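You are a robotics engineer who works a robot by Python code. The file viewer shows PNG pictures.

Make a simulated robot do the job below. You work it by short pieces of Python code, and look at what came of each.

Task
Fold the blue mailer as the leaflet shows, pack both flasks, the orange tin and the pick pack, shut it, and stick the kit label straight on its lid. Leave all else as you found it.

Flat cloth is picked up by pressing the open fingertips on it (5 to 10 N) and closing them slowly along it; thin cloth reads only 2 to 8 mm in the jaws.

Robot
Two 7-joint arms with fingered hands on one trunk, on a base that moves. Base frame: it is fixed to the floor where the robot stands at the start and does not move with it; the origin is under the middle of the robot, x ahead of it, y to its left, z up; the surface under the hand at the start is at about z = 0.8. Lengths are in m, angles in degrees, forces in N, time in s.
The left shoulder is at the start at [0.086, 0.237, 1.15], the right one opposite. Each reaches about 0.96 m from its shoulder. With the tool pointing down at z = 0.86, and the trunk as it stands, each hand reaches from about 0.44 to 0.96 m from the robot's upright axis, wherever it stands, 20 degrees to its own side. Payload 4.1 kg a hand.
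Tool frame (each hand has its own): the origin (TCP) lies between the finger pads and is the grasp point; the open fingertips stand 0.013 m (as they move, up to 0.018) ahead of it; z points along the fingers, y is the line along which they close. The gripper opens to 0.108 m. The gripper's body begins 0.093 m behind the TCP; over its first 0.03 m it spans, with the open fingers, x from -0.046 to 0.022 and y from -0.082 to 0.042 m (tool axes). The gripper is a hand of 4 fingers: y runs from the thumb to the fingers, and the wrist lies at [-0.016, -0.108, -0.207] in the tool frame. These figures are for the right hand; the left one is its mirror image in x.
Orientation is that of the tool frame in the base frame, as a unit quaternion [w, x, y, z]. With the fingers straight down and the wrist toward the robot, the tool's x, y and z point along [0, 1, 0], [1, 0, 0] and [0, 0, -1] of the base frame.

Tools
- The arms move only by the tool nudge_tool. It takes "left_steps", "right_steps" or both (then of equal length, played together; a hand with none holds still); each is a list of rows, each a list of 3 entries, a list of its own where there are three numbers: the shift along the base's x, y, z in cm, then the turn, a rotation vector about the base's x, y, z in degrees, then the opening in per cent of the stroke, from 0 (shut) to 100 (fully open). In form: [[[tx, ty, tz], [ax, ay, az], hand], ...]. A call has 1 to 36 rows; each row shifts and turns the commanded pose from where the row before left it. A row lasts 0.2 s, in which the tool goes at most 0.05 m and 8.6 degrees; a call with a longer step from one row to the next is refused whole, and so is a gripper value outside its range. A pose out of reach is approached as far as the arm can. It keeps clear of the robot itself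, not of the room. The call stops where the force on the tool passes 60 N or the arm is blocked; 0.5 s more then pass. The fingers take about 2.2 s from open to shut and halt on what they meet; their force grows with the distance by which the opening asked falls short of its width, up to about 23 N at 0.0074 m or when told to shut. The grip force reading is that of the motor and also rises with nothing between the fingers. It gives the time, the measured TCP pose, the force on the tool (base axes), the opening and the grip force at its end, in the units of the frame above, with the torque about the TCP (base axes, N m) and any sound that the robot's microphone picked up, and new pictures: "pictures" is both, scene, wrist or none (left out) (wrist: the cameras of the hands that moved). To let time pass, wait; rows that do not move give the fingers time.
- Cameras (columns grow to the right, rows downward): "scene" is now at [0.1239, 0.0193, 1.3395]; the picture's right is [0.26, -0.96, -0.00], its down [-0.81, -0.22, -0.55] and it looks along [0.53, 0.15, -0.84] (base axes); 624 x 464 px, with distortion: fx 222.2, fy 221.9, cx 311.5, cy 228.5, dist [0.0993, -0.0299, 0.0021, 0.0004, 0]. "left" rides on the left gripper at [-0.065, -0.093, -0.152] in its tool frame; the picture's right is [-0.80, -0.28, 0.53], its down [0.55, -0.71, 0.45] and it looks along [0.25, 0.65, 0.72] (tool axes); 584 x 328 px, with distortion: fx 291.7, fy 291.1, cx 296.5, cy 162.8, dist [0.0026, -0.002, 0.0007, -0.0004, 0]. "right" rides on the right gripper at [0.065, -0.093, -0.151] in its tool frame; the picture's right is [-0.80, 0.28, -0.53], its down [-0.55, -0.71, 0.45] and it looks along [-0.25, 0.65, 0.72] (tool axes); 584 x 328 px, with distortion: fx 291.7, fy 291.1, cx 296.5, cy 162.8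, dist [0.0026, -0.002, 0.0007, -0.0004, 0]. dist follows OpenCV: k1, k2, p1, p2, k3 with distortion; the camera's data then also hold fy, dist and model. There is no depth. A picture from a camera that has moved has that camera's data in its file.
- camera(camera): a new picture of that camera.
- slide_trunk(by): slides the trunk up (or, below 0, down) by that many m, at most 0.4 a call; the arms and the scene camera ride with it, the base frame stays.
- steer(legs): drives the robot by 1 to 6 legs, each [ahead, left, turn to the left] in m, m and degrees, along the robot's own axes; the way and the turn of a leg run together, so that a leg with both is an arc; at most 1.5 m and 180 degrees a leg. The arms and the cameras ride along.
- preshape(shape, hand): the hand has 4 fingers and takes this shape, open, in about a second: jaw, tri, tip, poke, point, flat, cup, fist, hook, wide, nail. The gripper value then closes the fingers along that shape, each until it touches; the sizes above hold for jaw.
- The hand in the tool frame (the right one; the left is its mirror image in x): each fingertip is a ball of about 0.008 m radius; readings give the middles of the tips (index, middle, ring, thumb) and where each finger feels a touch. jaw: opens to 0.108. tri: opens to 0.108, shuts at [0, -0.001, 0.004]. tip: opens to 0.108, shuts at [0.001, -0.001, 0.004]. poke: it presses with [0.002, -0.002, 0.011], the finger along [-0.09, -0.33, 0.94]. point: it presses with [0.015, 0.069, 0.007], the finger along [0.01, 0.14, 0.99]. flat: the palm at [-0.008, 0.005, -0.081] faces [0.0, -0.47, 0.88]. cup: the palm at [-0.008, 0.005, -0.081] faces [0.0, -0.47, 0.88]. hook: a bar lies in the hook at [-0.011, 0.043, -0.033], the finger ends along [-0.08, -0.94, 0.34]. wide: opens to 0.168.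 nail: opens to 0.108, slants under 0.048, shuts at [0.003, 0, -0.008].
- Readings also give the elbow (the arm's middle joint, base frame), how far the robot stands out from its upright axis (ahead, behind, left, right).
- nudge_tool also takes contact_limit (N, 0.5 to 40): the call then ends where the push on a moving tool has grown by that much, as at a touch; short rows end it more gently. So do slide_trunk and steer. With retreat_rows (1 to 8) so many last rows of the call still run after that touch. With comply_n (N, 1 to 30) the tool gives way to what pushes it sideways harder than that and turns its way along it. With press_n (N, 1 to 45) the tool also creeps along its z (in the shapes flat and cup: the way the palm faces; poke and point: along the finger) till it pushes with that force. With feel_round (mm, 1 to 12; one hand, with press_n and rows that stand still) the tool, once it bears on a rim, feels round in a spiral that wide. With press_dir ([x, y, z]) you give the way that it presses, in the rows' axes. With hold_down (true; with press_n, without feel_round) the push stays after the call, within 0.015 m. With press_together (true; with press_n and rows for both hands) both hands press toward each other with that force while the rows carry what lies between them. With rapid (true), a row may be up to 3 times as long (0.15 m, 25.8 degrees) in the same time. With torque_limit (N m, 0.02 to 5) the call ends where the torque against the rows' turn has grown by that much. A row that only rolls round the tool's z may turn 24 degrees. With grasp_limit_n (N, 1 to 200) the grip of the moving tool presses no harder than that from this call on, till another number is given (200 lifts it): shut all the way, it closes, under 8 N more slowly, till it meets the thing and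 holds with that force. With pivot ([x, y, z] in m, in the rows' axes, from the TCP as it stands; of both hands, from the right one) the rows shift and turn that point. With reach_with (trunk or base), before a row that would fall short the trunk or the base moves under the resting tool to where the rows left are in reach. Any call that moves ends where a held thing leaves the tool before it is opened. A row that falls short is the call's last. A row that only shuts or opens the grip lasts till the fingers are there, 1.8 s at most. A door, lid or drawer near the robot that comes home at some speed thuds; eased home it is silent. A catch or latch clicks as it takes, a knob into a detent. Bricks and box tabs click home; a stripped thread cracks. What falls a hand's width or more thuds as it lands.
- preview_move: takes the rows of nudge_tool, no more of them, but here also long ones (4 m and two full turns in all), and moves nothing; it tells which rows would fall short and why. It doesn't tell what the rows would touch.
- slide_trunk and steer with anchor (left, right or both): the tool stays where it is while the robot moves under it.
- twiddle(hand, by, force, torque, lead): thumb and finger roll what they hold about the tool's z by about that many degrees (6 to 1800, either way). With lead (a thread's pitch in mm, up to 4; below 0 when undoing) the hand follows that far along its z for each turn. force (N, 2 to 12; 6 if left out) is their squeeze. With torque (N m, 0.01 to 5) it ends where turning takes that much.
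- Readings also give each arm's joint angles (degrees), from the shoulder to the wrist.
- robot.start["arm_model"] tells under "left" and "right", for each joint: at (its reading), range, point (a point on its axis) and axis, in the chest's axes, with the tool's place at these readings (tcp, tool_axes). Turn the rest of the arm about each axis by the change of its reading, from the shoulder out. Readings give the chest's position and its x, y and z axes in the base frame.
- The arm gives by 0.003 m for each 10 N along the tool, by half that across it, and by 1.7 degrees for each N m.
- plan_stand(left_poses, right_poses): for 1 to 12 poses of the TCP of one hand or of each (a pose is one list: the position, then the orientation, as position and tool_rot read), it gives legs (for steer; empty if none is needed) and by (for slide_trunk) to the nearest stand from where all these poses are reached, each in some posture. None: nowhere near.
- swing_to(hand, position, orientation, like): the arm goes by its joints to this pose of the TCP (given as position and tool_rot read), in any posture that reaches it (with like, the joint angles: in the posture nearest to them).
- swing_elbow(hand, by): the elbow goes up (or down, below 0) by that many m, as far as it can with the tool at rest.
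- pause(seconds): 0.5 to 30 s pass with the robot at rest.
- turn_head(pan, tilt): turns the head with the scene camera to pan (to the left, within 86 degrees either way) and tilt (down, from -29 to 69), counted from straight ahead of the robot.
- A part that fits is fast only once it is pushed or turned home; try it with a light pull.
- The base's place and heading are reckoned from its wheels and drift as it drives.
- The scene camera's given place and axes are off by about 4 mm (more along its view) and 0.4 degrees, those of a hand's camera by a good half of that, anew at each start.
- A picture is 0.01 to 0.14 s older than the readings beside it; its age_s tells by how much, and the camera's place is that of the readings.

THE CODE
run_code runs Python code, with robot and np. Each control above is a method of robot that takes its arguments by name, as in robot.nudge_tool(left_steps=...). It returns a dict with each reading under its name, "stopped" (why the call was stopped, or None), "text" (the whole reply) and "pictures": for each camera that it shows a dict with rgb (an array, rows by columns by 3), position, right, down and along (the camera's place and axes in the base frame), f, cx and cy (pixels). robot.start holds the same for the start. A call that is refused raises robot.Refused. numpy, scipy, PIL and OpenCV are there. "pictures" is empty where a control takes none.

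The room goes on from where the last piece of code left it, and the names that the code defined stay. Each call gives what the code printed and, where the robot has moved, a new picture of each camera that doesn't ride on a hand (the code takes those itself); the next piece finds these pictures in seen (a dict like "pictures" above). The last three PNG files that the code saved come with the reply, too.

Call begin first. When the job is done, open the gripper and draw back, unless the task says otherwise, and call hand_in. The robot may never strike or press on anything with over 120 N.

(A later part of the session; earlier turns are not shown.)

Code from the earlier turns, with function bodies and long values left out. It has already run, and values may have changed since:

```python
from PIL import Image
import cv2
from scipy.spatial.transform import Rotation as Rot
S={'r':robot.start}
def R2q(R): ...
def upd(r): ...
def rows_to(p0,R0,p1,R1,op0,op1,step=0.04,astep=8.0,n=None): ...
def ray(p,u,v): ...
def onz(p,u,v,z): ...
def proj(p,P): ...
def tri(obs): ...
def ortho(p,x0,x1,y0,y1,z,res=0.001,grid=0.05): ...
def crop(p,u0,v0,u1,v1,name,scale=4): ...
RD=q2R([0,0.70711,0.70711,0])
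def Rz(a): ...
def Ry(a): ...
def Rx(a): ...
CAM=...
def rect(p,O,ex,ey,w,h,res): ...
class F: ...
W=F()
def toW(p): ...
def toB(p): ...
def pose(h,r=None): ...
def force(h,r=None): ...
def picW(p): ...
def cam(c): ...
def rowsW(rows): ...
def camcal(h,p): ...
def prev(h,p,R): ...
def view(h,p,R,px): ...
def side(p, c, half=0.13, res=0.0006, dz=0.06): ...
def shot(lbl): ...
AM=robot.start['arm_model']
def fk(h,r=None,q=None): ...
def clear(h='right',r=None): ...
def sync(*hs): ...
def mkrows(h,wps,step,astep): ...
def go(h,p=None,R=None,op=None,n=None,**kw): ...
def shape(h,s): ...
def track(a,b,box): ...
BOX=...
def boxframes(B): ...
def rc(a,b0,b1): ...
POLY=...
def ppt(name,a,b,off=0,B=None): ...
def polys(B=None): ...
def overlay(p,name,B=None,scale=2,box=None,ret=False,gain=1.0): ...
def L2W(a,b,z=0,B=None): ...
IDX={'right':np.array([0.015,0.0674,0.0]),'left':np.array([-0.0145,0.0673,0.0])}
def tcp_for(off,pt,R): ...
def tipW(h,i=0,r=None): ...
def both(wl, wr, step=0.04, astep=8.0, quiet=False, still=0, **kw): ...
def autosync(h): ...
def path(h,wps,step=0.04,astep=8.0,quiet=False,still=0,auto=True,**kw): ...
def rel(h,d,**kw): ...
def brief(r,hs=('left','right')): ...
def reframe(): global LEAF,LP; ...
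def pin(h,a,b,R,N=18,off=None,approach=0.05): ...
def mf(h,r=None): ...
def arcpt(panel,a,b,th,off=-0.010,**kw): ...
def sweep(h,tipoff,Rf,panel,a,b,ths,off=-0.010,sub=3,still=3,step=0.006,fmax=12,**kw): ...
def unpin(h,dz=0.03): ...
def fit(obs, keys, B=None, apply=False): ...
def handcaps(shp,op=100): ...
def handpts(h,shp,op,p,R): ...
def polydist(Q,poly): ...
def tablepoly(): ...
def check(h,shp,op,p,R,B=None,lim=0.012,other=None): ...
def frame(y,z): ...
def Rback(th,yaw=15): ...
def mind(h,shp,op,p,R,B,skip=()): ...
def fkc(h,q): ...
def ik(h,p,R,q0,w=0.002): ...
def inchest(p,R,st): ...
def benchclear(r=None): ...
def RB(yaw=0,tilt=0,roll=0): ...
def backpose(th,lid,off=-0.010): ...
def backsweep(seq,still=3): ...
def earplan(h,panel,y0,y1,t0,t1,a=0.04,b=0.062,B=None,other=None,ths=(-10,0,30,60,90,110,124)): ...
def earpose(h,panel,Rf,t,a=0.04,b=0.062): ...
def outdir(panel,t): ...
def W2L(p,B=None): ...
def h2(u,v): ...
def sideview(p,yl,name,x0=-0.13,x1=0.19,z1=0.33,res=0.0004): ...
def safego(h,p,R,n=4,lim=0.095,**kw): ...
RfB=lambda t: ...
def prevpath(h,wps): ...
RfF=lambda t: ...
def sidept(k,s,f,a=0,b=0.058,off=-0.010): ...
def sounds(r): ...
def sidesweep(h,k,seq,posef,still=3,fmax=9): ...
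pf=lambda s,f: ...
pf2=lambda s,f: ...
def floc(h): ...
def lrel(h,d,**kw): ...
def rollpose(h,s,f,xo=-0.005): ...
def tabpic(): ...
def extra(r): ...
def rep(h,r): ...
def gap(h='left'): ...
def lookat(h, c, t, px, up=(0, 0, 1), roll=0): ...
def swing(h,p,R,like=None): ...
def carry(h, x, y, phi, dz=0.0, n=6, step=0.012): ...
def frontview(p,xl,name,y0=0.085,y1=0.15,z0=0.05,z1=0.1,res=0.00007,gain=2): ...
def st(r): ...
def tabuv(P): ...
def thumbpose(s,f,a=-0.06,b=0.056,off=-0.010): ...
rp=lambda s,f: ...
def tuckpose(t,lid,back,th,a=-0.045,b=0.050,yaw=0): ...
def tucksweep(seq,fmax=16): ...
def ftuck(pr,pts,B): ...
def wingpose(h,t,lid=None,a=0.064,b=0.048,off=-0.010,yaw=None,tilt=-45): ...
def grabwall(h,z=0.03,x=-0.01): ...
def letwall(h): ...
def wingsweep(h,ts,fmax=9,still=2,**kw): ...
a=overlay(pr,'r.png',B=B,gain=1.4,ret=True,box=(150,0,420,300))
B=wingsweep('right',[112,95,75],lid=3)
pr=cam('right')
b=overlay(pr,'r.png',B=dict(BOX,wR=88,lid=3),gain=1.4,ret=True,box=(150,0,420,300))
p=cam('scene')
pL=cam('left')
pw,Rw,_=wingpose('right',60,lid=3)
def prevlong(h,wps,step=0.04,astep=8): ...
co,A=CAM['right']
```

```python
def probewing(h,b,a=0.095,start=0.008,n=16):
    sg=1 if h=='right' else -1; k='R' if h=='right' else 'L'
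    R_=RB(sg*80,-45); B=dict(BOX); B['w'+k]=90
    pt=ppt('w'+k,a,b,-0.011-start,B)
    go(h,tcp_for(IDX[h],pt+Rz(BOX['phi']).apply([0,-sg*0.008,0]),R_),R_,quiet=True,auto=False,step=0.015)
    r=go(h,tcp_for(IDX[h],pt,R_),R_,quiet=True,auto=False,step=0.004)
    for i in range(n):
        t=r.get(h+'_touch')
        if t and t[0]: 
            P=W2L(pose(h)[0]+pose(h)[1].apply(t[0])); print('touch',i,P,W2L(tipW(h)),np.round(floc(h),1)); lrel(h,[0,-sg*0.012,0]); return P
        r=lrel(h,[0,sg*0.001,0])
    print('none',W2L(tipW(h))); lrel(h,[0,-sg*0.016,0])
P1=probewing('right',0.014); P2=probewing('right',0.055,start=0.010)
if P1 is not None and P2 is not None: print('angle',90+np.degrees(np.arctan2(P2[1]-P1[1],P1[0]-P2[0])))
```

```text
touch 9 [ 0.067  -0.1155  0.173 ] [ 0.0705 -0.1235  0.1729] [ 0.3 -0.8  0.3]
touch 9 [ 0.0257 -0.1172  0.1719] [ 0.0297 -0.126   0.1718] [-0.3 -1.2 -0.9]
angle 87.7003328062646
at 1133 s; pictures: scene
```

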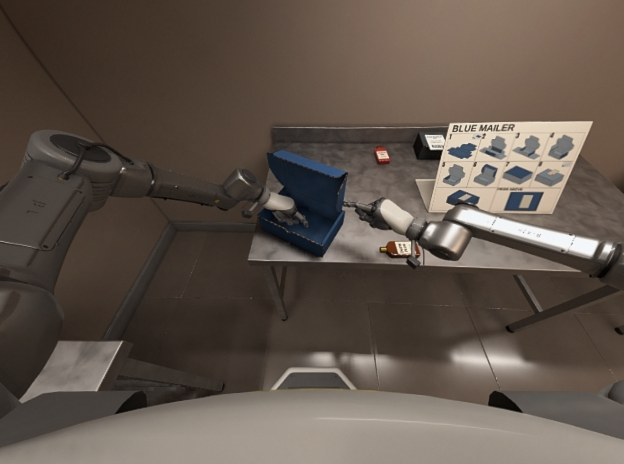

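```python
BOX.update(lid=5)
def wingpose(h,t,lid=None,a=0.066,b=0.048,off=-0.010,yaw=None,tilt=-45):
    k='R' if h=='right' else 'L'; sg=1 if h=='right' else -1
    if lid is None: lid=BOX['lid']+np.interp(t,[0,35,70,90,110,125],[0,16,12,4,-2,-6])
    if yaw is None: yaw=np.interp(t,[0,50,100],[98,88,75])
    R=RB(sg*yaw,tilt); B=dict(BOX,lid=lid); B['w'+k]=t
    return tcp_for(IDX[h],ppt('w'+k,a,b,off,B),R),R,B
go('right',*wingpose('right',75,lid=5)[:2],quiet=True,auto=False,step=0.012)
B=wingsweep('right',[80,100,121]); upd(robot.pause(seconds=6)); print(np.round(floc('right'),1))
B=wingsweep('right',[121,100,78],lid=3)
P2=probewing('right',0.055,start=0.004)
print('angle',90+np.degrees(np.arctan2(P2[1]-P1[1],P1[0]-P2[0])))
p=cam('scene'); overlay(p,'s.png',B=dict(BOX,wR=94),box=(200,110,440,310),scale=4)
```

```text
100 [-0.1 -0.2 -0.1] [[0.0199, 0.0729, 0.0061], None, None, None] 0.34 
121 [-0.7 -1.6 -0.8] [[0.0111, 0.0748, 0.0062], None, None, None] 0.34 
[-1.  -1.5  0.1]
100 [ 0.1 -0.8  0.5] None 0.34 
78 [ 0.2 -0.4 -0.1] None 0.32 
touch 12 [ 0.0296 -0.1092  0.1729] [ 0.0313 -0.119   0.1733] [ 0.6 -0.1 -0.2]
angle 99.60611131417441
at 1157 s; pictures: scene, s.png
```

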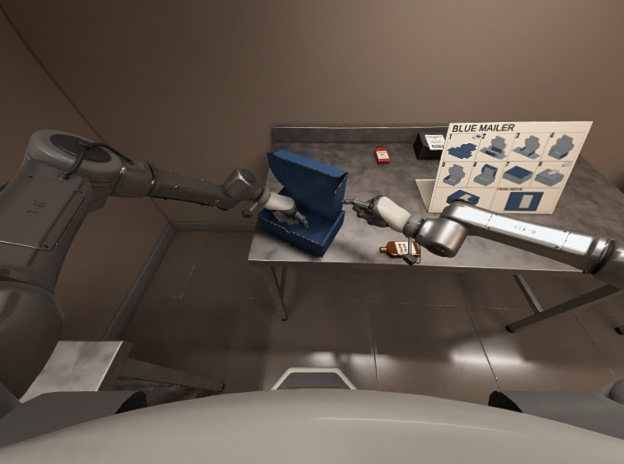

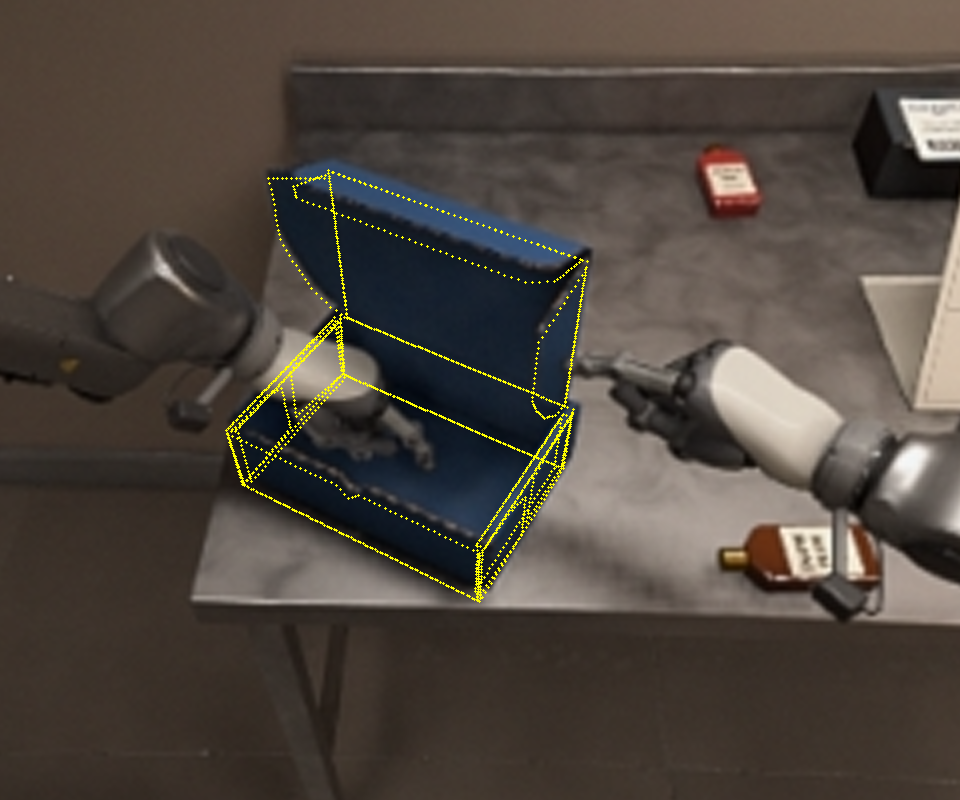

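```python
BOX.update(wR=96,lid=3)
lrel('right',[-0.03,-0.06,0.04],step=0.03); lrel('right',[-0.08,-0.03,0.06]); print(clear())
unpin('left',0.09); lrel('left',[-0.03,0.03,0.02])
if grabwall('left'):
    for t in [(0.65,0.02,-5),(0.645,0.01,15),(0.63,0.01,32)]:
        r=carry('left',*t)
        if r is None or r['stopped']: break
letwall('left')
BOX['phi']-=4; BOX['x']-=0.006
shape('left','point')
RP=RB(-50); go('left',tcp_for(IDX['left'],L2W(-0.03,0.02,0.14),RP),RP,quiet=True)
pL=cam('left'); pr=cam('right'); overlay(pL,'l.png',gain=1.4); overlay(pr,'r.png',gain=1.4)
```

```text
0.4573924095785734
p [-0.01    0.1218  0.0295] F [0.4 1.6 0.9] op 0.0385 gf 0.0   
p [-0.01    0.122   0.0294] F [ 0.1 -0.1 -0. ] op 0.0028 gf 20.1   
[0.1161 0.1157 0.1166 0.1366]
t=1175.4 stopped=None
 left p=[0.6488 0.1419 0.8303] rv=[  1.5   1.5 -95.2] F=[ 0.  -0.2  0.1] T=[-0.01 -0.01 -0.02] op=0.0026 gf=19.7
  left_mean force: [-0.32 -0.18 -0.04]
  left_touch: [[-0.0089, 0.0009, 0.0052], [0.0105, 0.001, 0.0039], [0.0278, 0.0009, -0.0001], [-0.0002, -0.0093, 0.0031]]
t=1178.7 stopped=None
 left p=[0.6034 0.1254 0.8289] rv=[  1.3   1.8 -75.2] F=[ 0.1 -0.3 -0.6] T=[-0.05  0.01 -0.07] op=0.0026 gf=19.8
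  left_mean force: [-0.38  0.16 -0.3 ]
  left_touch: [[-0.0094, 0.0009, 0.0043], [0.0113, 0.0005, 0.0042], [0.0277, 0.001, 0.0004], [0.0002, -0.0094, 0.0024]]
t=1180.8 stopped=None
 left p=[0.5552 0.1082 0.8286] rv=[  0.9   1.7 -58. ] F=[-0.8  1.5  0.5] T=[-0.06 -0.05 -0.03] op=0.0021 gf=20.0
  left_mean force: [-0.08 -0.13 -0.25]
  left_touch: [[-0.0089, 0.001, 0.0048], [0.0087, 0.0009, 0.0041], [0.0283, 0.0007, 0.0], [-0.0002, -0.0091, 0.0025]]
p [-0.0538  0.1235  0.1338] F [-0.3  0.1 -0.2] op 0.0339 gf 0.1
at 1189 s; pictures: scene, l.png, r.png
```

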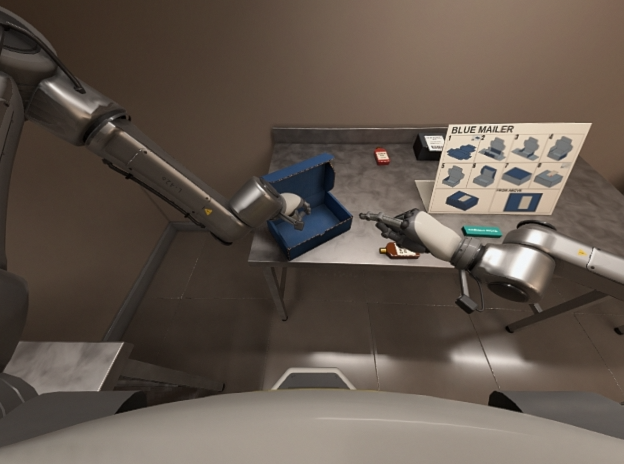

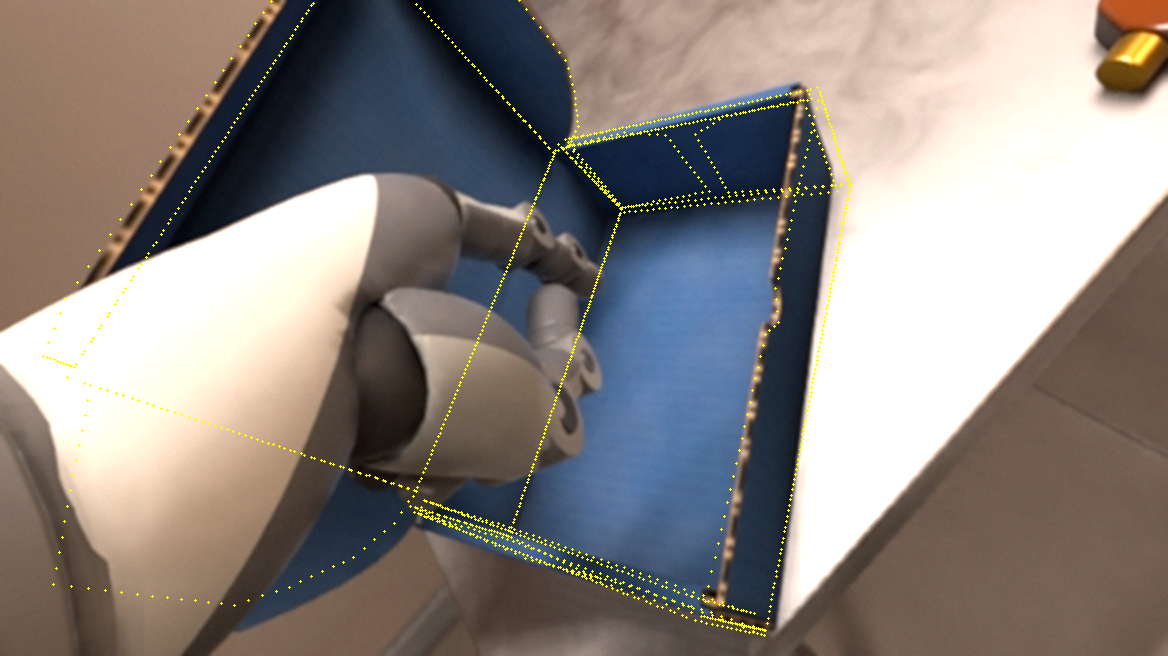

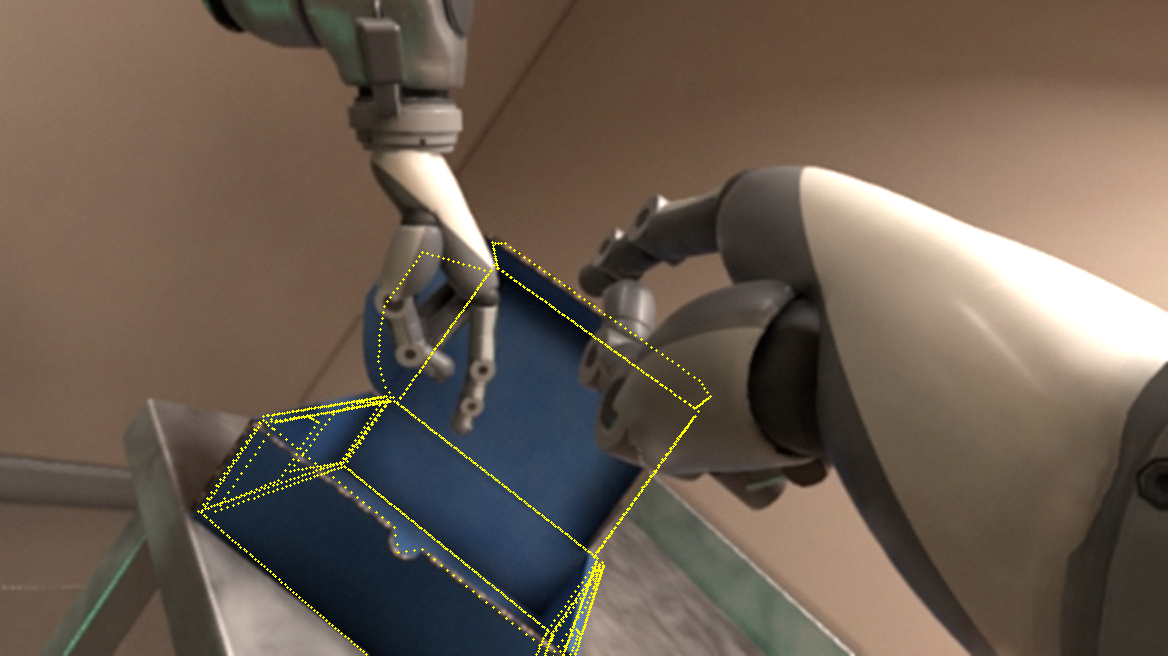

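```python
obs=[(pL,(800,86),'front',-0.122,0.0745),(pL,(721,602),'front',0.122,0.0745),(pL,(775,627),'base',0.124,-0.0815),(pL,(559,148),'lid',-0.114,0.0),
(pr,(255,423),'front',0.122,0.0745),(pr,(196,513),'base',0.124,-0.0815),(pr,(545,645),'front',-0.122,0.0745),(pr,(386,400),'lid',0.114,0),(pr,(490,237),'tuck',0.10,0.066)]
o=fit(obs,['x','y','phi','back','lid'],apply=True)
for yaw,a,b in [(52,0.0,0.012),(45,0.0,0.012),(45,0.01,0.02),(40,0.015,0.02)]:
    RP=RB(yaw); pp=tcp_for(IDX['right'],L2W(a,b,0.011),RP); print(yaw,a,b,check('right','point',100,pp,RP,lim=0.025),'|',check('right','point',100,pp,RP,B=dict(BOX,lid=22),lim=0.02))
p0,R0,B=wingpose('left',0,off=-0.025)
pa=p0+Rz(BOX['phi']).apply([0,0.05,0.03]); pb=p0+Rz(BOX['phi']).apply([-0.10,0.07,0.06])
print(prevlong('left',[(L2W(-0.1,0.16,0.17),RB(-70,-20)),(pb,R0),(pa,R0),(p0,R0)]+[wingpose('left',t)[:2] for t in (30,60,90,115)]))
print(S['r']['right_joint angles'],prevlong('right',[(tcp_for(IDX['right'],L2W(-0.04,-0.05,0.15),RB(48)),RB(48)),(tcp_for(IDX['right'],L2W(0,0.012,0.12),RB(48)),RB(48)),(tcp_for(IDX['right'],L2W(0,0.012,0.011),RB(48)),RB(48))]))
```

```text
{'x': 0.624, 'y': 0.0128, 'phi': 30.1514, 'back': 94.4845, 'lid': -5.2946} res mm [ 5.6  6.3  4.   6.4  2.8  0.6 17.3  1.5  0.6]
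52 0.0 0.012 base/index2 1, table/index2 3, base/index1 14, table/index1 16, front/thumb0 18, front/thumb1 24, wR/palm 24 | wR/neck -16, tuck/wrist -11, wR/palm -7, base/index2 1, table/index2 3, wR/wrist 3, tuck/neck 8, base/index1 14, table/index1 16, front/thumb0 18
45 0.0 0.012 base/index2 1, table/index2 3, front/thumb0 9, base/index1 14, front/thumb1 15, table/index1 16 | tuck/wrist -8, wR/neck -2, base/index2 1, table/index2 3, wR/palm 5, tuck/neck 8, front/thumb0 9, wR/wrist 12, base/index1 14, front/thumb1 15, table/index1 16
45 0.01 0.02 base/index2 1, table/index2 3, base/index1 14, table/index1 16, front/thumb0 19 | tuck/wrist -19, wR/neck -7, base/index2 1, table/index2 3, wR/wrist 3, tuck/neck 3, wR/palm 6, base/index1 14, table/index1 16, front/thumb0 19
40 0.015 0.02 base/index2 1, table/index2 3, base/index1 14, table/index1 16, front/thumb0 19, front/thumb1 25 | tuck/wrist -19, wR/neck 0, base/index2 1, table/index2 3, tuck/neck 3, wR/wrist 8, wR/palm 11, base/index1 14, table/index1 16, front/thumb0 19
every row is in reach
[7.2, 77.7, -29.4, 132.5, -128.0, 0.0, -166.3] every row is in reach
at 1189 s; pictures: scene
```

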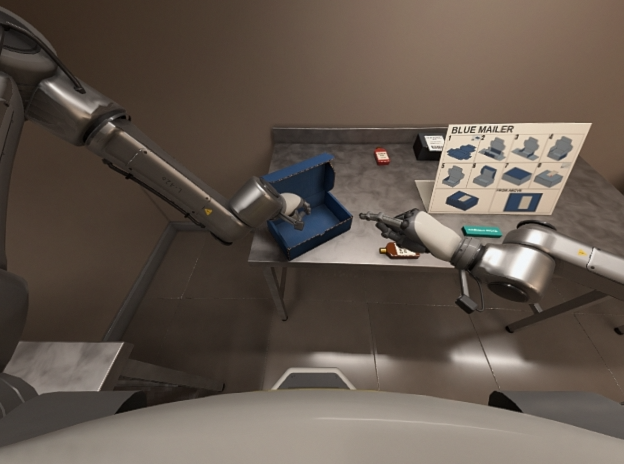

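```python
BOX.update(back=86,lid=3)
o=fit([obs[i] for i in (0,1,3,4,5,7,8)],['x','y','phi','lid'],apply=True)
def minclear(h,shp,op,p,R,B,skip=()):
    N,P,Rr=handpts(h,shp,op,p,R); m=(9,None)
    for k,(o,u,v,n) in boxframes(B).items():
        if k in skip: continue
        D=P-(o-0.001*n); d=np.hypot(polydist(np.stack([D@u,D@v],1),POLY[k]),D@n)-Rr-0.001
        i=d.argmin()
        if d[i]<m[0]: m=(d[i],k+'/'+N[i])
    return m
res=[]
for yaw in (45,55,65,75):
  for roll in (0,-10,-20):
    for a in (-0.025,-0.01,0.005):
      for b in (0.015,0.035):
        R_=RB(yaw,0,roll); p_=tcp_for(IDX['right'],L2W(a,b,0.011),R_)
        m=min(minclear('right','point',100,p_,R_,dict(BOX,lid=l),skip=('base',)) for l in (BOX['lid'],22))
        res.append((round(m[0],3),m[1],yaw,roll,a,b))
res.sort(reverse=True); print(res[:8])
```

```text
{'x': 0.6223, 'y': 0.0087, 'phi': 30.4056, 'lid': 5.2492} res mm [7.2 2.8 8.3 2.8 2.8 3.6 3. ]
[(np.float64(0.016), 'front/thumb0', 75, -20, -0.01, 0.035), (np.float64(0.016), 'front/thumb0', 75, -20, -0.01, 0.015), (np.float64(0.014), 'front/thumb0', 65, -10, -0.01, 0.035), (np.float64(0.014), 'front/thumb0', 65, -10, -0.01, 0.015), (np.float64(0.014), 'front/thumb0', 65, -20, 0.005, 0.035), (np.float64(0.014), 'front/thumb0', 55, -10, 0.005, 0.035), (np.float64(0.014), 'front/thumb0', 55, -10, 0.005, 0.015), (np.float64(0.014), 'front/thumb0', 45, 0, 0.005, 0.035)]
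at 1189 s; pictures: none, as the robot has not moved
```

```python
p0,R0,B=wingpose('left',0,off=-0.027)
pa=p0+Rz(BOX['phi']).apply([0,0.05,0.03]); pb=p0+Rz(BOX['phi']).apply([-0.10,0.07,0.06])
r=path('left',[(L2W(-0.12,0.10,0.17),RB(-55,-5)),(L2W(-0.10,0.2,0.17),RB(-75,-25)),(pb,R0)],quiet=True); print(benchclear(),r['left_joint angles'])
RP=RB(65,0,-10)
go('right',tcp_for(IDX['right'],L2W(-0.05,-0.05,0.15),RP),RP,quiet=True); print(clear())
r=pin('right',-0.006,0.025,RP,N=20,approach=0.13); print(clear())
r=go('left',pa,R0,quiet=True); print(benchclear())
pL=cam('left'); overlay(pL,'l.png',gain=1.4)
pr=cam('right'); overlay(pr,'r.png',gain=1.4)
```

```text
t=1190.9 stopped=None
 left p=[0.4621 0.1843 0.9665] rv=[-16.6 -30.2 -51.9] F=[0.5 0.2 0.7] T=[-0.01  0.02 -0.02] op=0.0000 gf=0.1
  left hand out of reach, approached as far as the arm can: row 8 (row 8: joint 7 at its end (1 is at the shoulder); short by 0.016 m and 3.0 degrees)
0.32650162348328376 [83.1, 80.1, -128.7, 120.4, -96.6, -31.9, 172.5]
0.31205987212448383
t=1199.0 stopped=None
 right p=[ 0.6266 -0.0393  0.8012] rv=[ -1.2 -12.2  94.7] F=[ 1.3 -4.9 15.9] T=[1.14 0.38 0.11] op=0.0000 gf=0.1 leaf=0.33
  right_mean force: [ 0.6  -4.24 11.91]
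  right_still pressing with: 20
  right_touch: [[0.0174, 0.0732, 0.0036], None, None, None]
0.327039934557135
t=1200.7 stopped=None
 left p=[0.4642 0.1846 0.9661] rv=[-16.6 -30.2 -51.9] F=[ 0.3 -0.6  0.1] T=[ 0.03 -0.01 -0.01] op=0.0000 gf=0.1
  left hand out of reach, approached as far as the arm can: row 1 (row 1: joint 7 at its end (1 is at the shoulder); short by 0.036 m and 4.0 degrees)
  right_still pressing with: 20
  right_touch: [[0.0196, 0.0718, 0.0048], None, None, None]
0.3268803642710349
at 1201 s; pictures: scene, l.png, r.png
```

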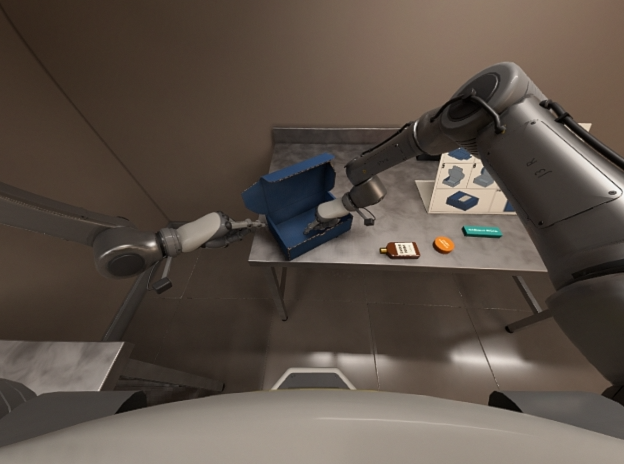

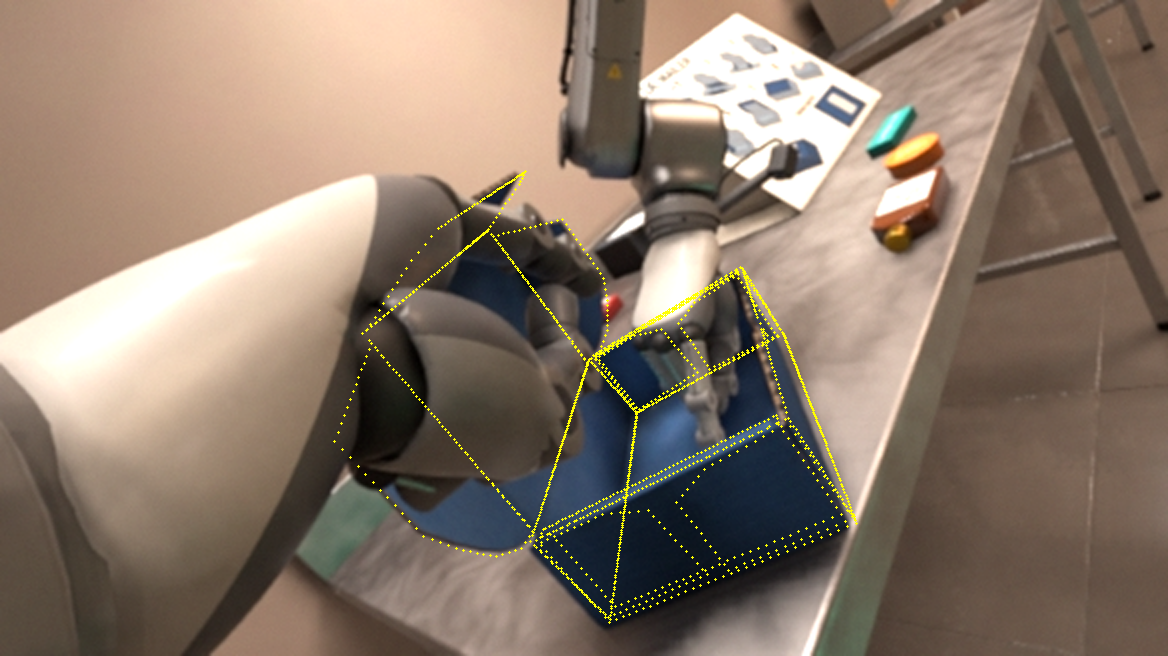

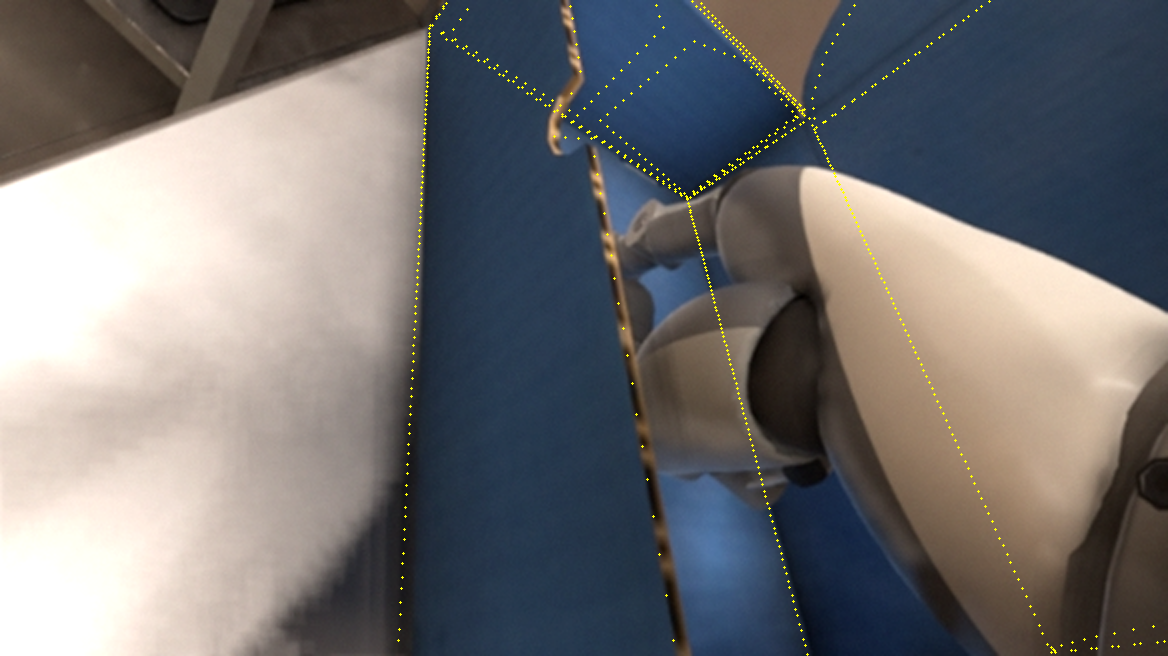

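```python
def tochest(p,R,r=None):
    r=r or S['r']; C=np.array(r['chest axes']); return C@(toB(p)-np.array(r['chest position'])), Rot.from_matrix(C)*W.R*R
rng=np.random.default_rng(1)
def postures(h,wps,n=30):
    rg=np.array(AM[h]['range']); out=[]
    for k in range(n):
        q=rg[:,0]+(rg[:,1]-rg[:,0])*rng.uniform(0.1,0.9,7); Q=[]; ok=True
        for p,R in wps:
            q2,e=ik(h,*tochest(p,R),q)
            if e>0.01 or (Q and np.abs(q2-q).max()>70): ok=False; break
            q=q2; Q.append(q)
        if ok:
            Q=np.array(Q); m=np.minimum(Q-rg[:,0],rg[:,1]-Q).min()
            if not any(np.abs(Q[0]-o[1][0]).max()<25 for o in out): out.append((m,Q))
    out.sort(key=lambda x:-x[0])
    for m,Q in out[:6]: print('margin %.0f'%m,np.round(Q[0]),np.round(Q[-1]),'elbow',np.round(fk(h,q=Q[0])[3],2),np.round(fk(h,q=Q[-1])[3],2))
    return out
sync('left')
pb=p0+Rz(BOX['phi']).apply([-0.06,0.09,0.06])
out=postures('left',[(pb,R0),(pa,R0),(p0,R0)]+[wingpose('left',t)[:2] for t in (30,60,90,120)])
print(S['r']['left_joint angles'],fk('left')[3],pb)
```

```text
margin 44 [  6.  45.  -5.  85. -53.  66.  92.] [  9.  45. -37. 100. -37.   8.  78.] elbow [0.13 0.51 0.99] [0.15 0.5  0.98]
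margin 42 [  8.  61. -26.  89. -27.  52.  76.] [ 10.  46. -39. 102. -29.   6.  70.] elbow [0.14 0.57 1.07] [0.15 0.5  0.99]
margin 38 [ 19.  75. -53.  96.   3.  45.  53.] [ 10.  48. -41. 105. -12.   3.  54.] elbow [0.16 0.6  1.16] [0.16 0.51 0.99]
margin 26 [  5.  37.  14. 106. 111. -73. -60.] [  1.  23. -10. 118.  65. -38. -36.] elbow [0.13 0.48 0.96] [0.11 0.39 0.9 ]
margin 18 [  72.   80. -112.   89. -144.  -57. -140.] [  27.   62.  -51.  101. -145.   -8. -154.] elbow [0.28 0.57 1.3 ] [0.23 0.55 1.1 ]
[92.9, 74.7, -142.6, 120.0, -92.1, -40.1, 171.4] [0.3112 0.5367 1.3594] [0.5352 0.302  0.9563]
at 1201 s; pictures: none, as the robot has not moved
```

```python
r=go('left',[0.42,0.26,1.06],Rz(-50)*Ry(-15)*RD,quiet=True); print(r['left_joint angles'],pose('left')[0])
swing('left',[0.46,0.30,1.06],R0,like=[25,80,-60,110,3,35,53]); print(benchclear(),S['r'].get('right_still pressing with'))
r=path('left',[(pb,R0),(pa,R0)],quiet=True); print(benchclear(),r['left_joint angles'])
pL=cam('left'); overlay(pL,'l.png',gain=1.4)
```

```text
t=1201.7 stopped=None
 left p=[0.4502 0.2019 0.9914] rv=[-13.6 -26.4 -51.2] F=[-0.6 -0.6 -0.2] T=[ 0.01 -0.02  0.  ] op=0.0000 gf=0.0
  left hand out of reach, approached as far as the arm can: row 2 (row 2: joint 3, 7 at its end (1 is at the shoulder); short by 0.033 m and 5.0 degrees)
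  right_still pressing with: 20
  right_touch: [[0.0194, 0.074, 0.0044], None, None, None]
[101.0, 80.3, -147.2, 124.7, -91.7, -32.8, 171.5] [0.4502 0.2019 0.9914]
None [7.4, 97.6, -44.2, 120.8, 20.4, 41.3, 42.7] 0.32608914660966354
0.34913590643319553 20
0.26585744353574214 [31.1, 68.2, -62.7, 81.5, 4.3, 50.1, 53.4]
at 1207 s; pictures: scene, l.png
```

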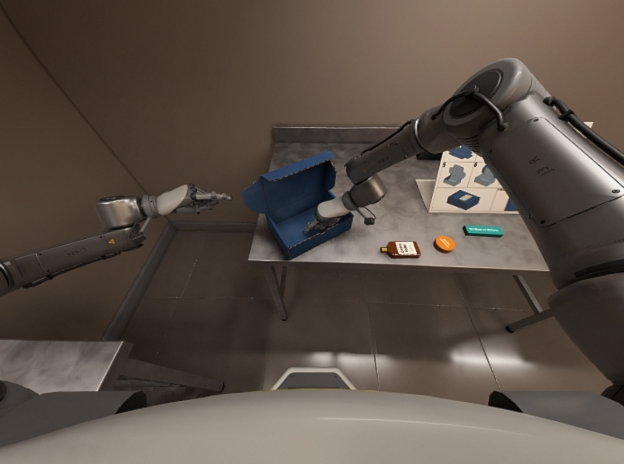

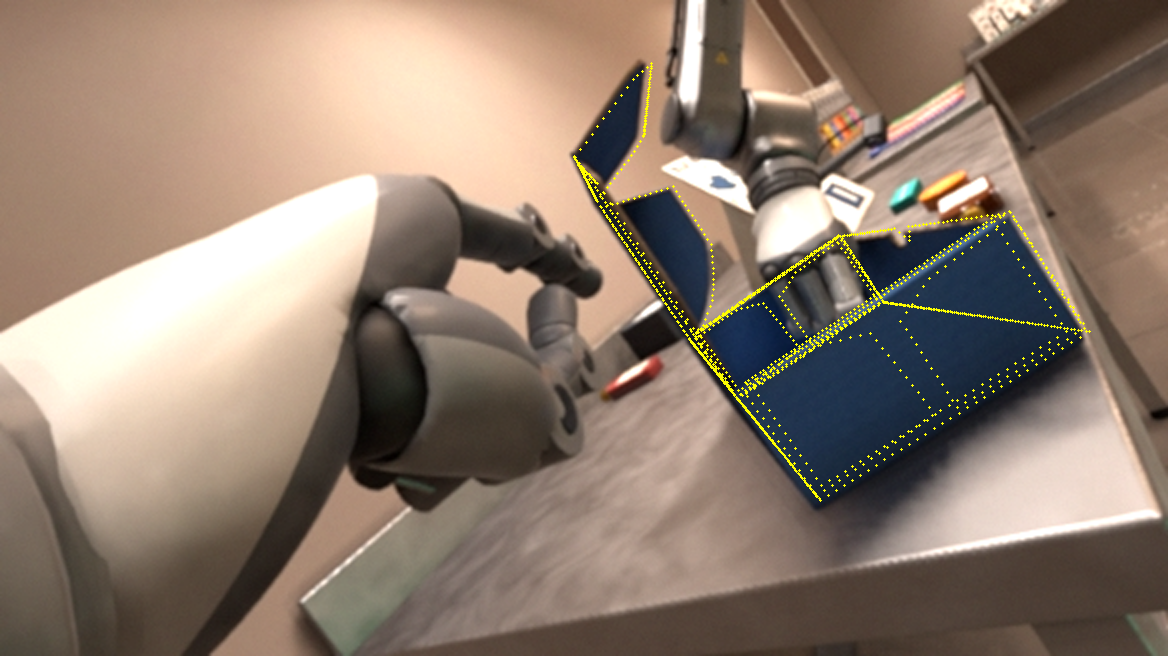

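```python
BOX.update(lid=4)
r=go('left',p0,R0,quiet=True,step=0.012); rep('left',r)
go('left',*wingpose('left',0)[:2],quiet=True,step=0.008)
B=wingsweep('left',[0,20,40,60,80,100,117]); upd(robot.pause(seconds=6)); print(np.round(floc('left'),1))
pL=cam('left'); overlay(pL,'l.png',B=B,gain=1.4)
B=wingsweep('left',[117,100,78],lid=4)
P1=probewing('left',0.014); P2=probewing('left',0.055,start=0.008,n=20)
if P1 is not None and P2 is not None: print('angle',90+np.degrees(np.arctan2(P1[1]-P2[1],P1[0]-P2[0])))
p=cam('scene'); overlay(p,'s.png',B=dict(BOX,wL=94),box=(200,110,440,310),scale=4)
```

```text
p [0.1337 0.2089 0.0952] F [ 0.1  0.9 -0.5] op 0.0000 gf 0.1   
20 [ 2.3  0.2 -0. ] [[-0.0193, 0.073, 0.0063], None, None, None] 0.22 
40 [3.3 1.1 1. ] [[-0.0197, 0.0736, 0.0065], None, None, None] 0.20 
60 [3.  2.4 0. ] [[-0.0218, 0.0741, 0.0052], None, None, None] 0.18 
80 [1.2 2.3 0. ] [[-0.0202, 0.0716, 0.0057], None, None, None] 0.17 
100 [ 0.4  2.8 -0.7] [[-0.0119, 0.0748, 0.0061], None, None, None] 0.16 
117 [-0.8  3.1 -0.2] [[-0.0112, 0.074, 0.0061], None, None, None] 0.16 
[-0.9  1.9 -0. ]
100 [-0.5  0.2 -0.1] [[-0.0115, 0.0743, 0.0046], None, None, None] 0.16 
78 [-0.  -0.  -0.4] None 0.17 
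touch 7 [0.0767 0.1174 0.1739] [0.0717 0.1254 0.1741] [-0.1  0.8  0. ]
touch 14 [0.0372 0.1118 0.1719] [0.0316 0.1197 0.1714] [ 0.2 -0.2 -0.5]
angle 98.12875750418331
at 1244 s; pictures: scene, l.png, s.png
```

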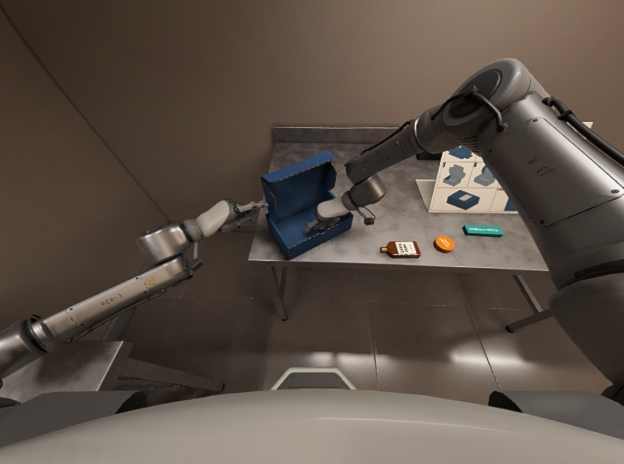

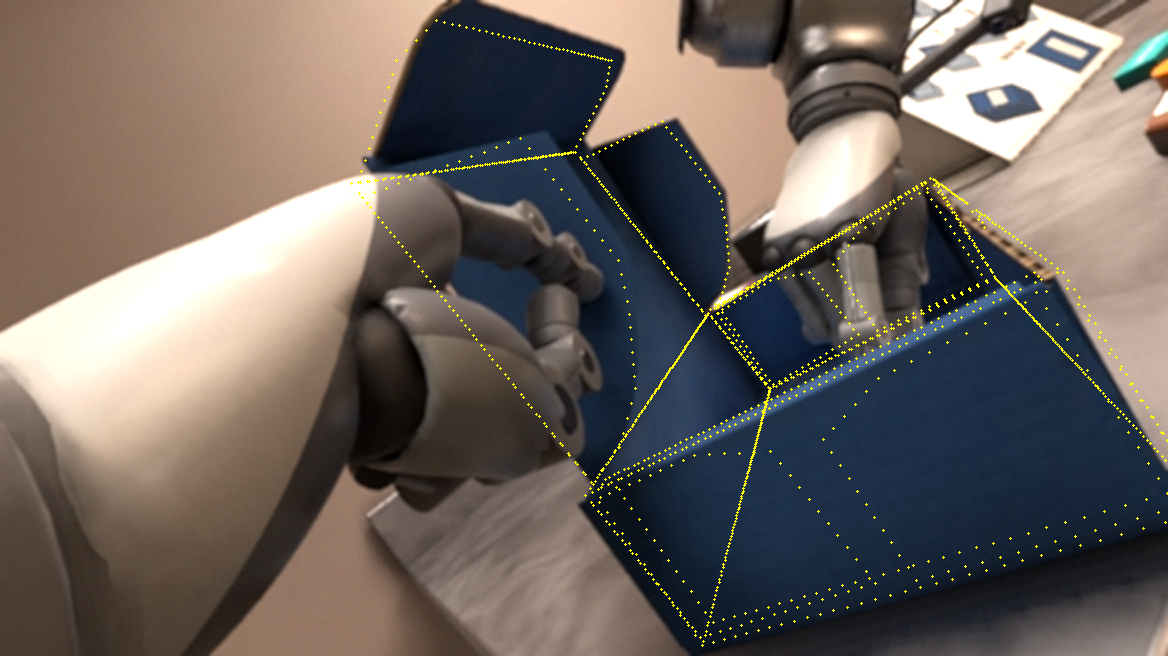

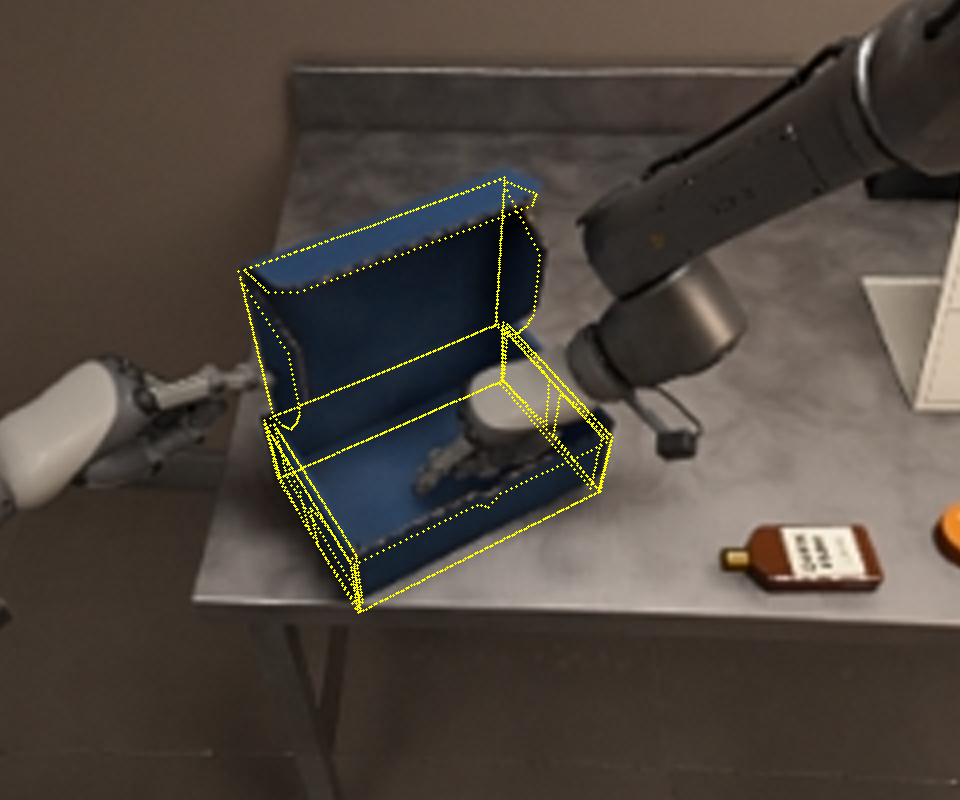

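```python
BOX.update(wL=96,lid=3)
lrel('left',[-0.01,0.06,0.06],step=0.03); r=go('left',[0.55,0.33,1.06],quiet=True); print(benchclear(),r['left_joint angles'])
unpin('right',0.10); lrel('right',[-0.06,-0.02,0.04])
R_=RB(0,0)
print(S['r']['right_joint angles'],prevlong('right',[(L2W(-0.12,-0.03,0.16),R_),(L2W(-0.0815,-0.03,0.11),R_),(L2W(-0.0815,-0.03,0.045),R_)]))
print(check('right','jaw',30,L2W(-0.0815,-0.04,0.045),R_,lim=0.025))
```

```text
0.3392183284798655 [1.9, 84.5, -27.5, 115.2, 14.2, 22.5, 54.3]
[111.1, 38.5, -137.1, 94.5, -148.9, -24.6, -128.0] every row is in reach
front/thumb2 13, front/thumb1 14, front/mid2 16, front/index2 16, front/index1 16, front/ring2 16, front/index0 19, front/thumb0 21, front/ring1 22, front/mid1 25
at 1249 s; pictures: scene
```

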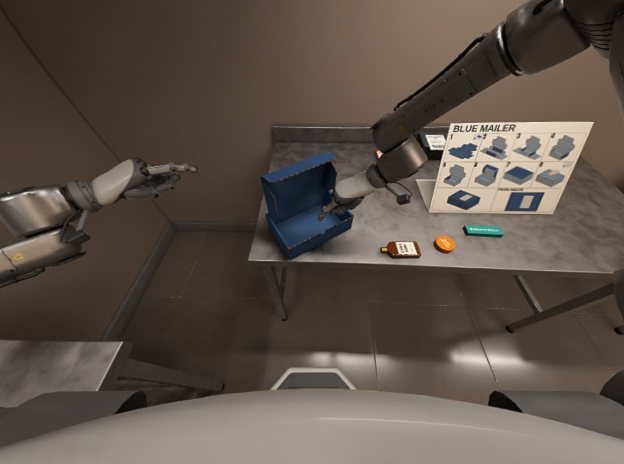

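```python
go('right',[0.50,-0.17,1.04],Rz(50)*RD,quiet=True); print(S['r']['right_joint angles'])
wps=[([0.5,-0.2,1.02],Rz(20)*RD),([0.56,-0.05,0.845],Rz(30)*RD),([0.56,-0.02,0.845],Rz(0)*RD),([0.66,0.0,0.83],Rz(0)*RD),([0.53,-0.29,0.815],RD),([0.55,-0.43,0.815],RD),([0.61,-0.58,0.81],Rz(-5)*RD)]
out=postures('right',[(np.array(p),R) for p,R in wps])
```

```text
[131.8, 55.5, -147.2, 122.2, -131.9, 1.0, -106.6]
margin 0 [  92.   79. -117.  144.   27.  -49.   92.] [ 33.  77. -70.  86.  45. -22.  54.] elbow [ 0.3  -0.54  1.37] [ 0.21 -0.59  1.19]
margin 0 [ 26.  46. -26. 144.  39. -98.  44.] [ 33.  77. -69.  86.  45. -22.  54.] elbow [ 0.25 -0.49  1.03] [ 0.21 -0.59  1.19]
at 1251 s; pictures: scene
```

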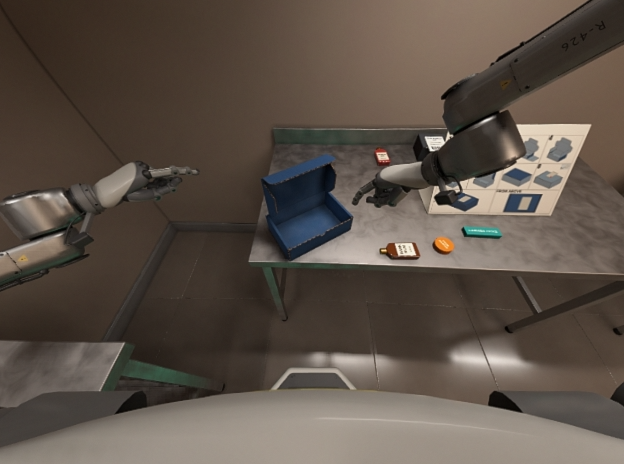

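```python
wps[0]=([0.54,-0.22,0.98],Rz(20)*RD)
out=postures('right',[(np.array(p),R) for p,R in wps],n=40)
print(np.round(out[0][1]))
```

```text
margin 9 [ 73.  77. -99. 135.  30. -49.  81.] [ 33.  77. -70.  86.  45. -22.  54.] elbow [ 0.29 -0.55  1.31] [ 0.21 -0.59  1.19]
margin 8 [ 30.  59. -40. 136.  39. -77.  49.] [ 33.  77. -70.  86.  45. -22.  54.] elbow [ 0.25 -0.54  1.1 ] [ 0.21 -0.59  1.19]
[[ 73.  77. -99. 135.  30. -49.  81.]
 [ 52.  44. -83. 116.  21. -59.  69.]
 [ 60.  34. -91. 114.  20. -82. 104.]
 [ 60.  27. -84.  92.  25. -72.  92.]
 [ 32.  67. -73. 121.  10. -58.  86.]
 [ 26.  78. -67. 110.  18. -37.  77.]
 [ 33.  77. -70.  86.  45. -22.  54.]]
at 1251 s; pictures: none, as the robot has not moved
```

```python
go('right',[0.50,-0.24,1.08],Rz(45)*RD,quiet=True)
swing('right',[0.54,-0.24,1.05],Rz(25)*RD,like=[55,75,-75,135,30,-60,65])
shape('right','jaw')
R_=RB(0,0)
r=path('right',[(L2W(-0.11,-0.06,0.16),R_,32),(L2W(-0.0815,-0.045,0.105),R_,32)],quiet=True,still=2); print(r['right_joint angles'])
r=go('right',L2W(-0.0815,-0.045,0.042),R_,quiet=True,step=0.015,contact_limit=4); rep('right',r)
if not r['stopped']:
    r=go('right',op=0,n=2,still=6,grasp_limit_n=20,auto=False,quiet=True); rep('right',r); print(r.get('right_touch'))
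    for t in [(0.645,0.01,14),(0.66,0.0,-4)]:
        r=carry('right',*t)
        if r is None or r['stopped']: break
p=cam('scene'); overlay(p,'s.png',box=(200,110,440,310),scale=4)
```

```text
t=1252.8 stopped=None
 right p=[ 0.5003 -0.1756  1.0453] rv=[-0.   0.3 49.8] F=[ 0.3 -0.3 -0.2] T=[0.   0.   0.01] op=0.1035 gf=0.0 leaf=0.41
  right hand out of reach, approached as far as the arm can: row 1 (row 1: joint 3 at its end (1 is at the shoulder); short by 0.018 m and 1.0 degrees)
None [61.3, 83.2, -69.8, 138.8, 52.2, -54.1, 58.1] 0.34275297713078734
[55.8, 48.8, -78.1, 120.9, 29.9, -61.8, 64.6]
p [-0.08   -0.0442  0.0408] F [ 0.3  0.6 -0.5] op 0.0360 gf 0.1   
p [-0.0799 -0.0441  0.041 ] F [0.1 0.  0. ] op 0.0000 gf 19.6   
[[0.0036, 0.0016, 0.0039], [-0.0083, 0.0011, 0.003], None, [0.0009, -0.0025, 0.002]]
t=1269.5 stopped=None
 right p=[ 0.577  -0.0522  0.841 ] rv=[-0.2 -0.1 14. ] F=[-0.4 -0.4  0.4] T=[-0.02 -0.01  0.09] op=0.0000 gf=19.9 leaf=0.41
  right_mean force: [0.14 0.08 0.28]
  right_touch: [[0.0023, 0.0004, 0.0041], [-0.0089, 0.0013, 0.0036], [-0.0276, 0.0031, -0.0005], [0.0017, -0.0038, 0.0027]]
t=1271.8 stopped=None
 right p=[ 0.5752 -0.04    0.8411] rv=[ 0.   0.  -4.1] F=[ 0.9 -0.  -0.3] T=[0.   0.   0.04] op=0.0000 gf=20.4 leaf=0.42
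  right_mean force: [-0.2  -0.03 -0.1 ]
  right_touch: [[0.007, -0.0014, 0.0037], [-0.0102, 0.0006, 0.0047], [-0.0281, 0.0037, -0.0016], [0.0013, -0.0047, 0.003]]
at 1272 s; pictures: scene, s.png
```

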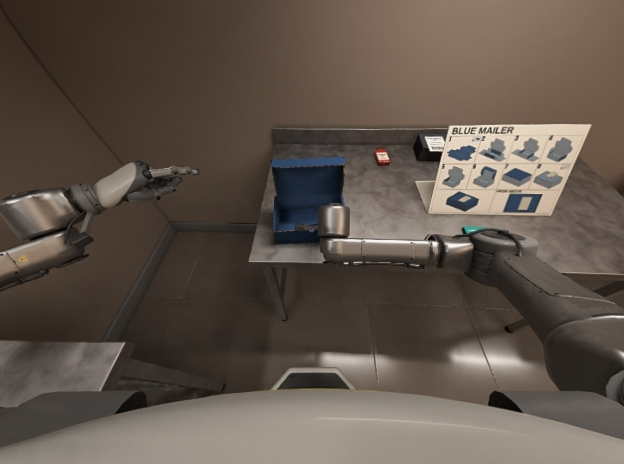

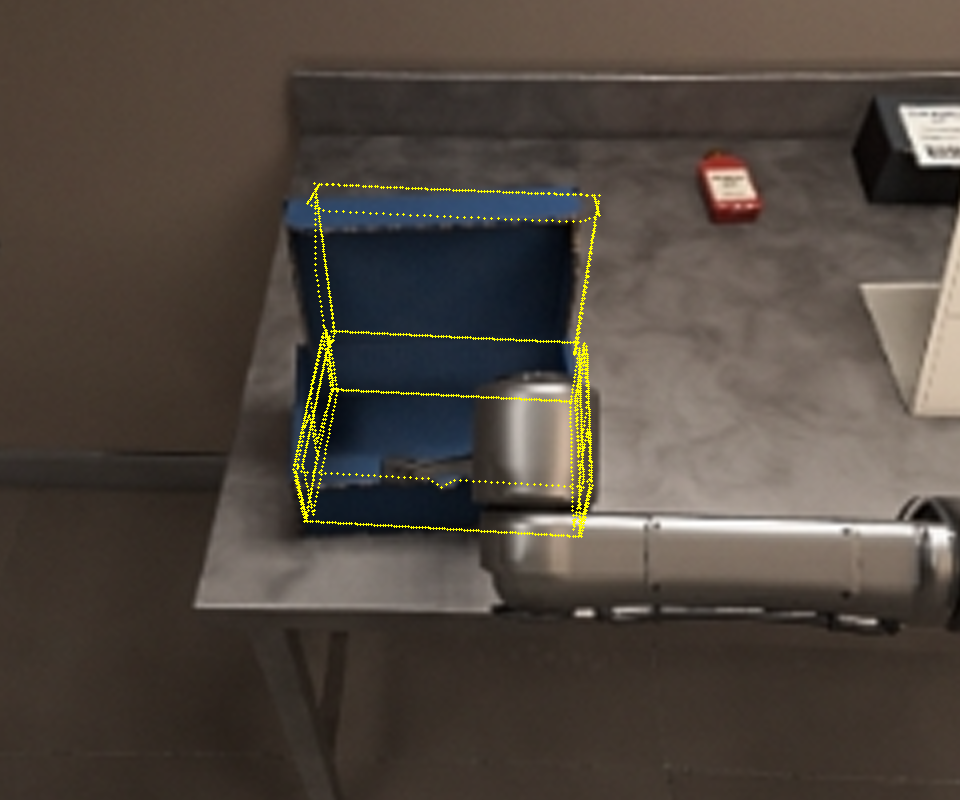

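```python
BOX.update(x=0.652,y=0.012,phi=3.5)
r=carry('right',0.66,0.0,-1.8)
r=go('right',op=32,n=2,still=4,grasp_limit_n=200,auto=False,quiet=True)
r=lrel('right',[0,0,0.075],step=0.02); 
r=go('right',[0.54,-0.14,0.99],Rz(0)*RD,op=100,quiet=True,still=4)
pb1=cam('right'); overlay(pb1,'r.png',gain=1.2)
PI=[]
for y in (-0.36,-0.50,-0.64):
    ok=safego('right',[0.52,y,0.92],RD,n=2)
    PI.append(cam('right'))
    if not ok: break
Image.fromarray(np.vstack([cv2.resize(q['rgb'],None,fx=1.6,fy=1.6,interpolation=cv2.INTER_CUBIC) for q in PI])).save('items.png')
```

```text
t=1273.9 stopped=None
 right p=[ 0.5805 -0.043   0.8415] rv=[-0.4  0.2 -9.4] F=[0.6 0.1 0.4] T=[-0.   -0.03  0.02] op=0.0000 gf=20.5 leaf=0.42
  right_mean force: [0.24 0.08 0.08]
  right_touch: [[0.0107, -0.0007, 0.0042], [-0.0115, 0.0013, 0.0029], [-0.0273, 0.0028, -0.0012], [0.0024, -0.004, 0.0029]]
clear 0.246 [23.5, 80.9, -52.9, 131.4, 26.5, -57.0, 73.6]
clear 0.224 [17.8, 94.5, -52.2, 118.8, 35.5, -31.9, 65.2]
clear 0.220 [25.5, 99.4, -62.6, 102.1, 70.0, -15.7, 31.0]
at 1286 s; pictures: scene, r.png, items.png
```

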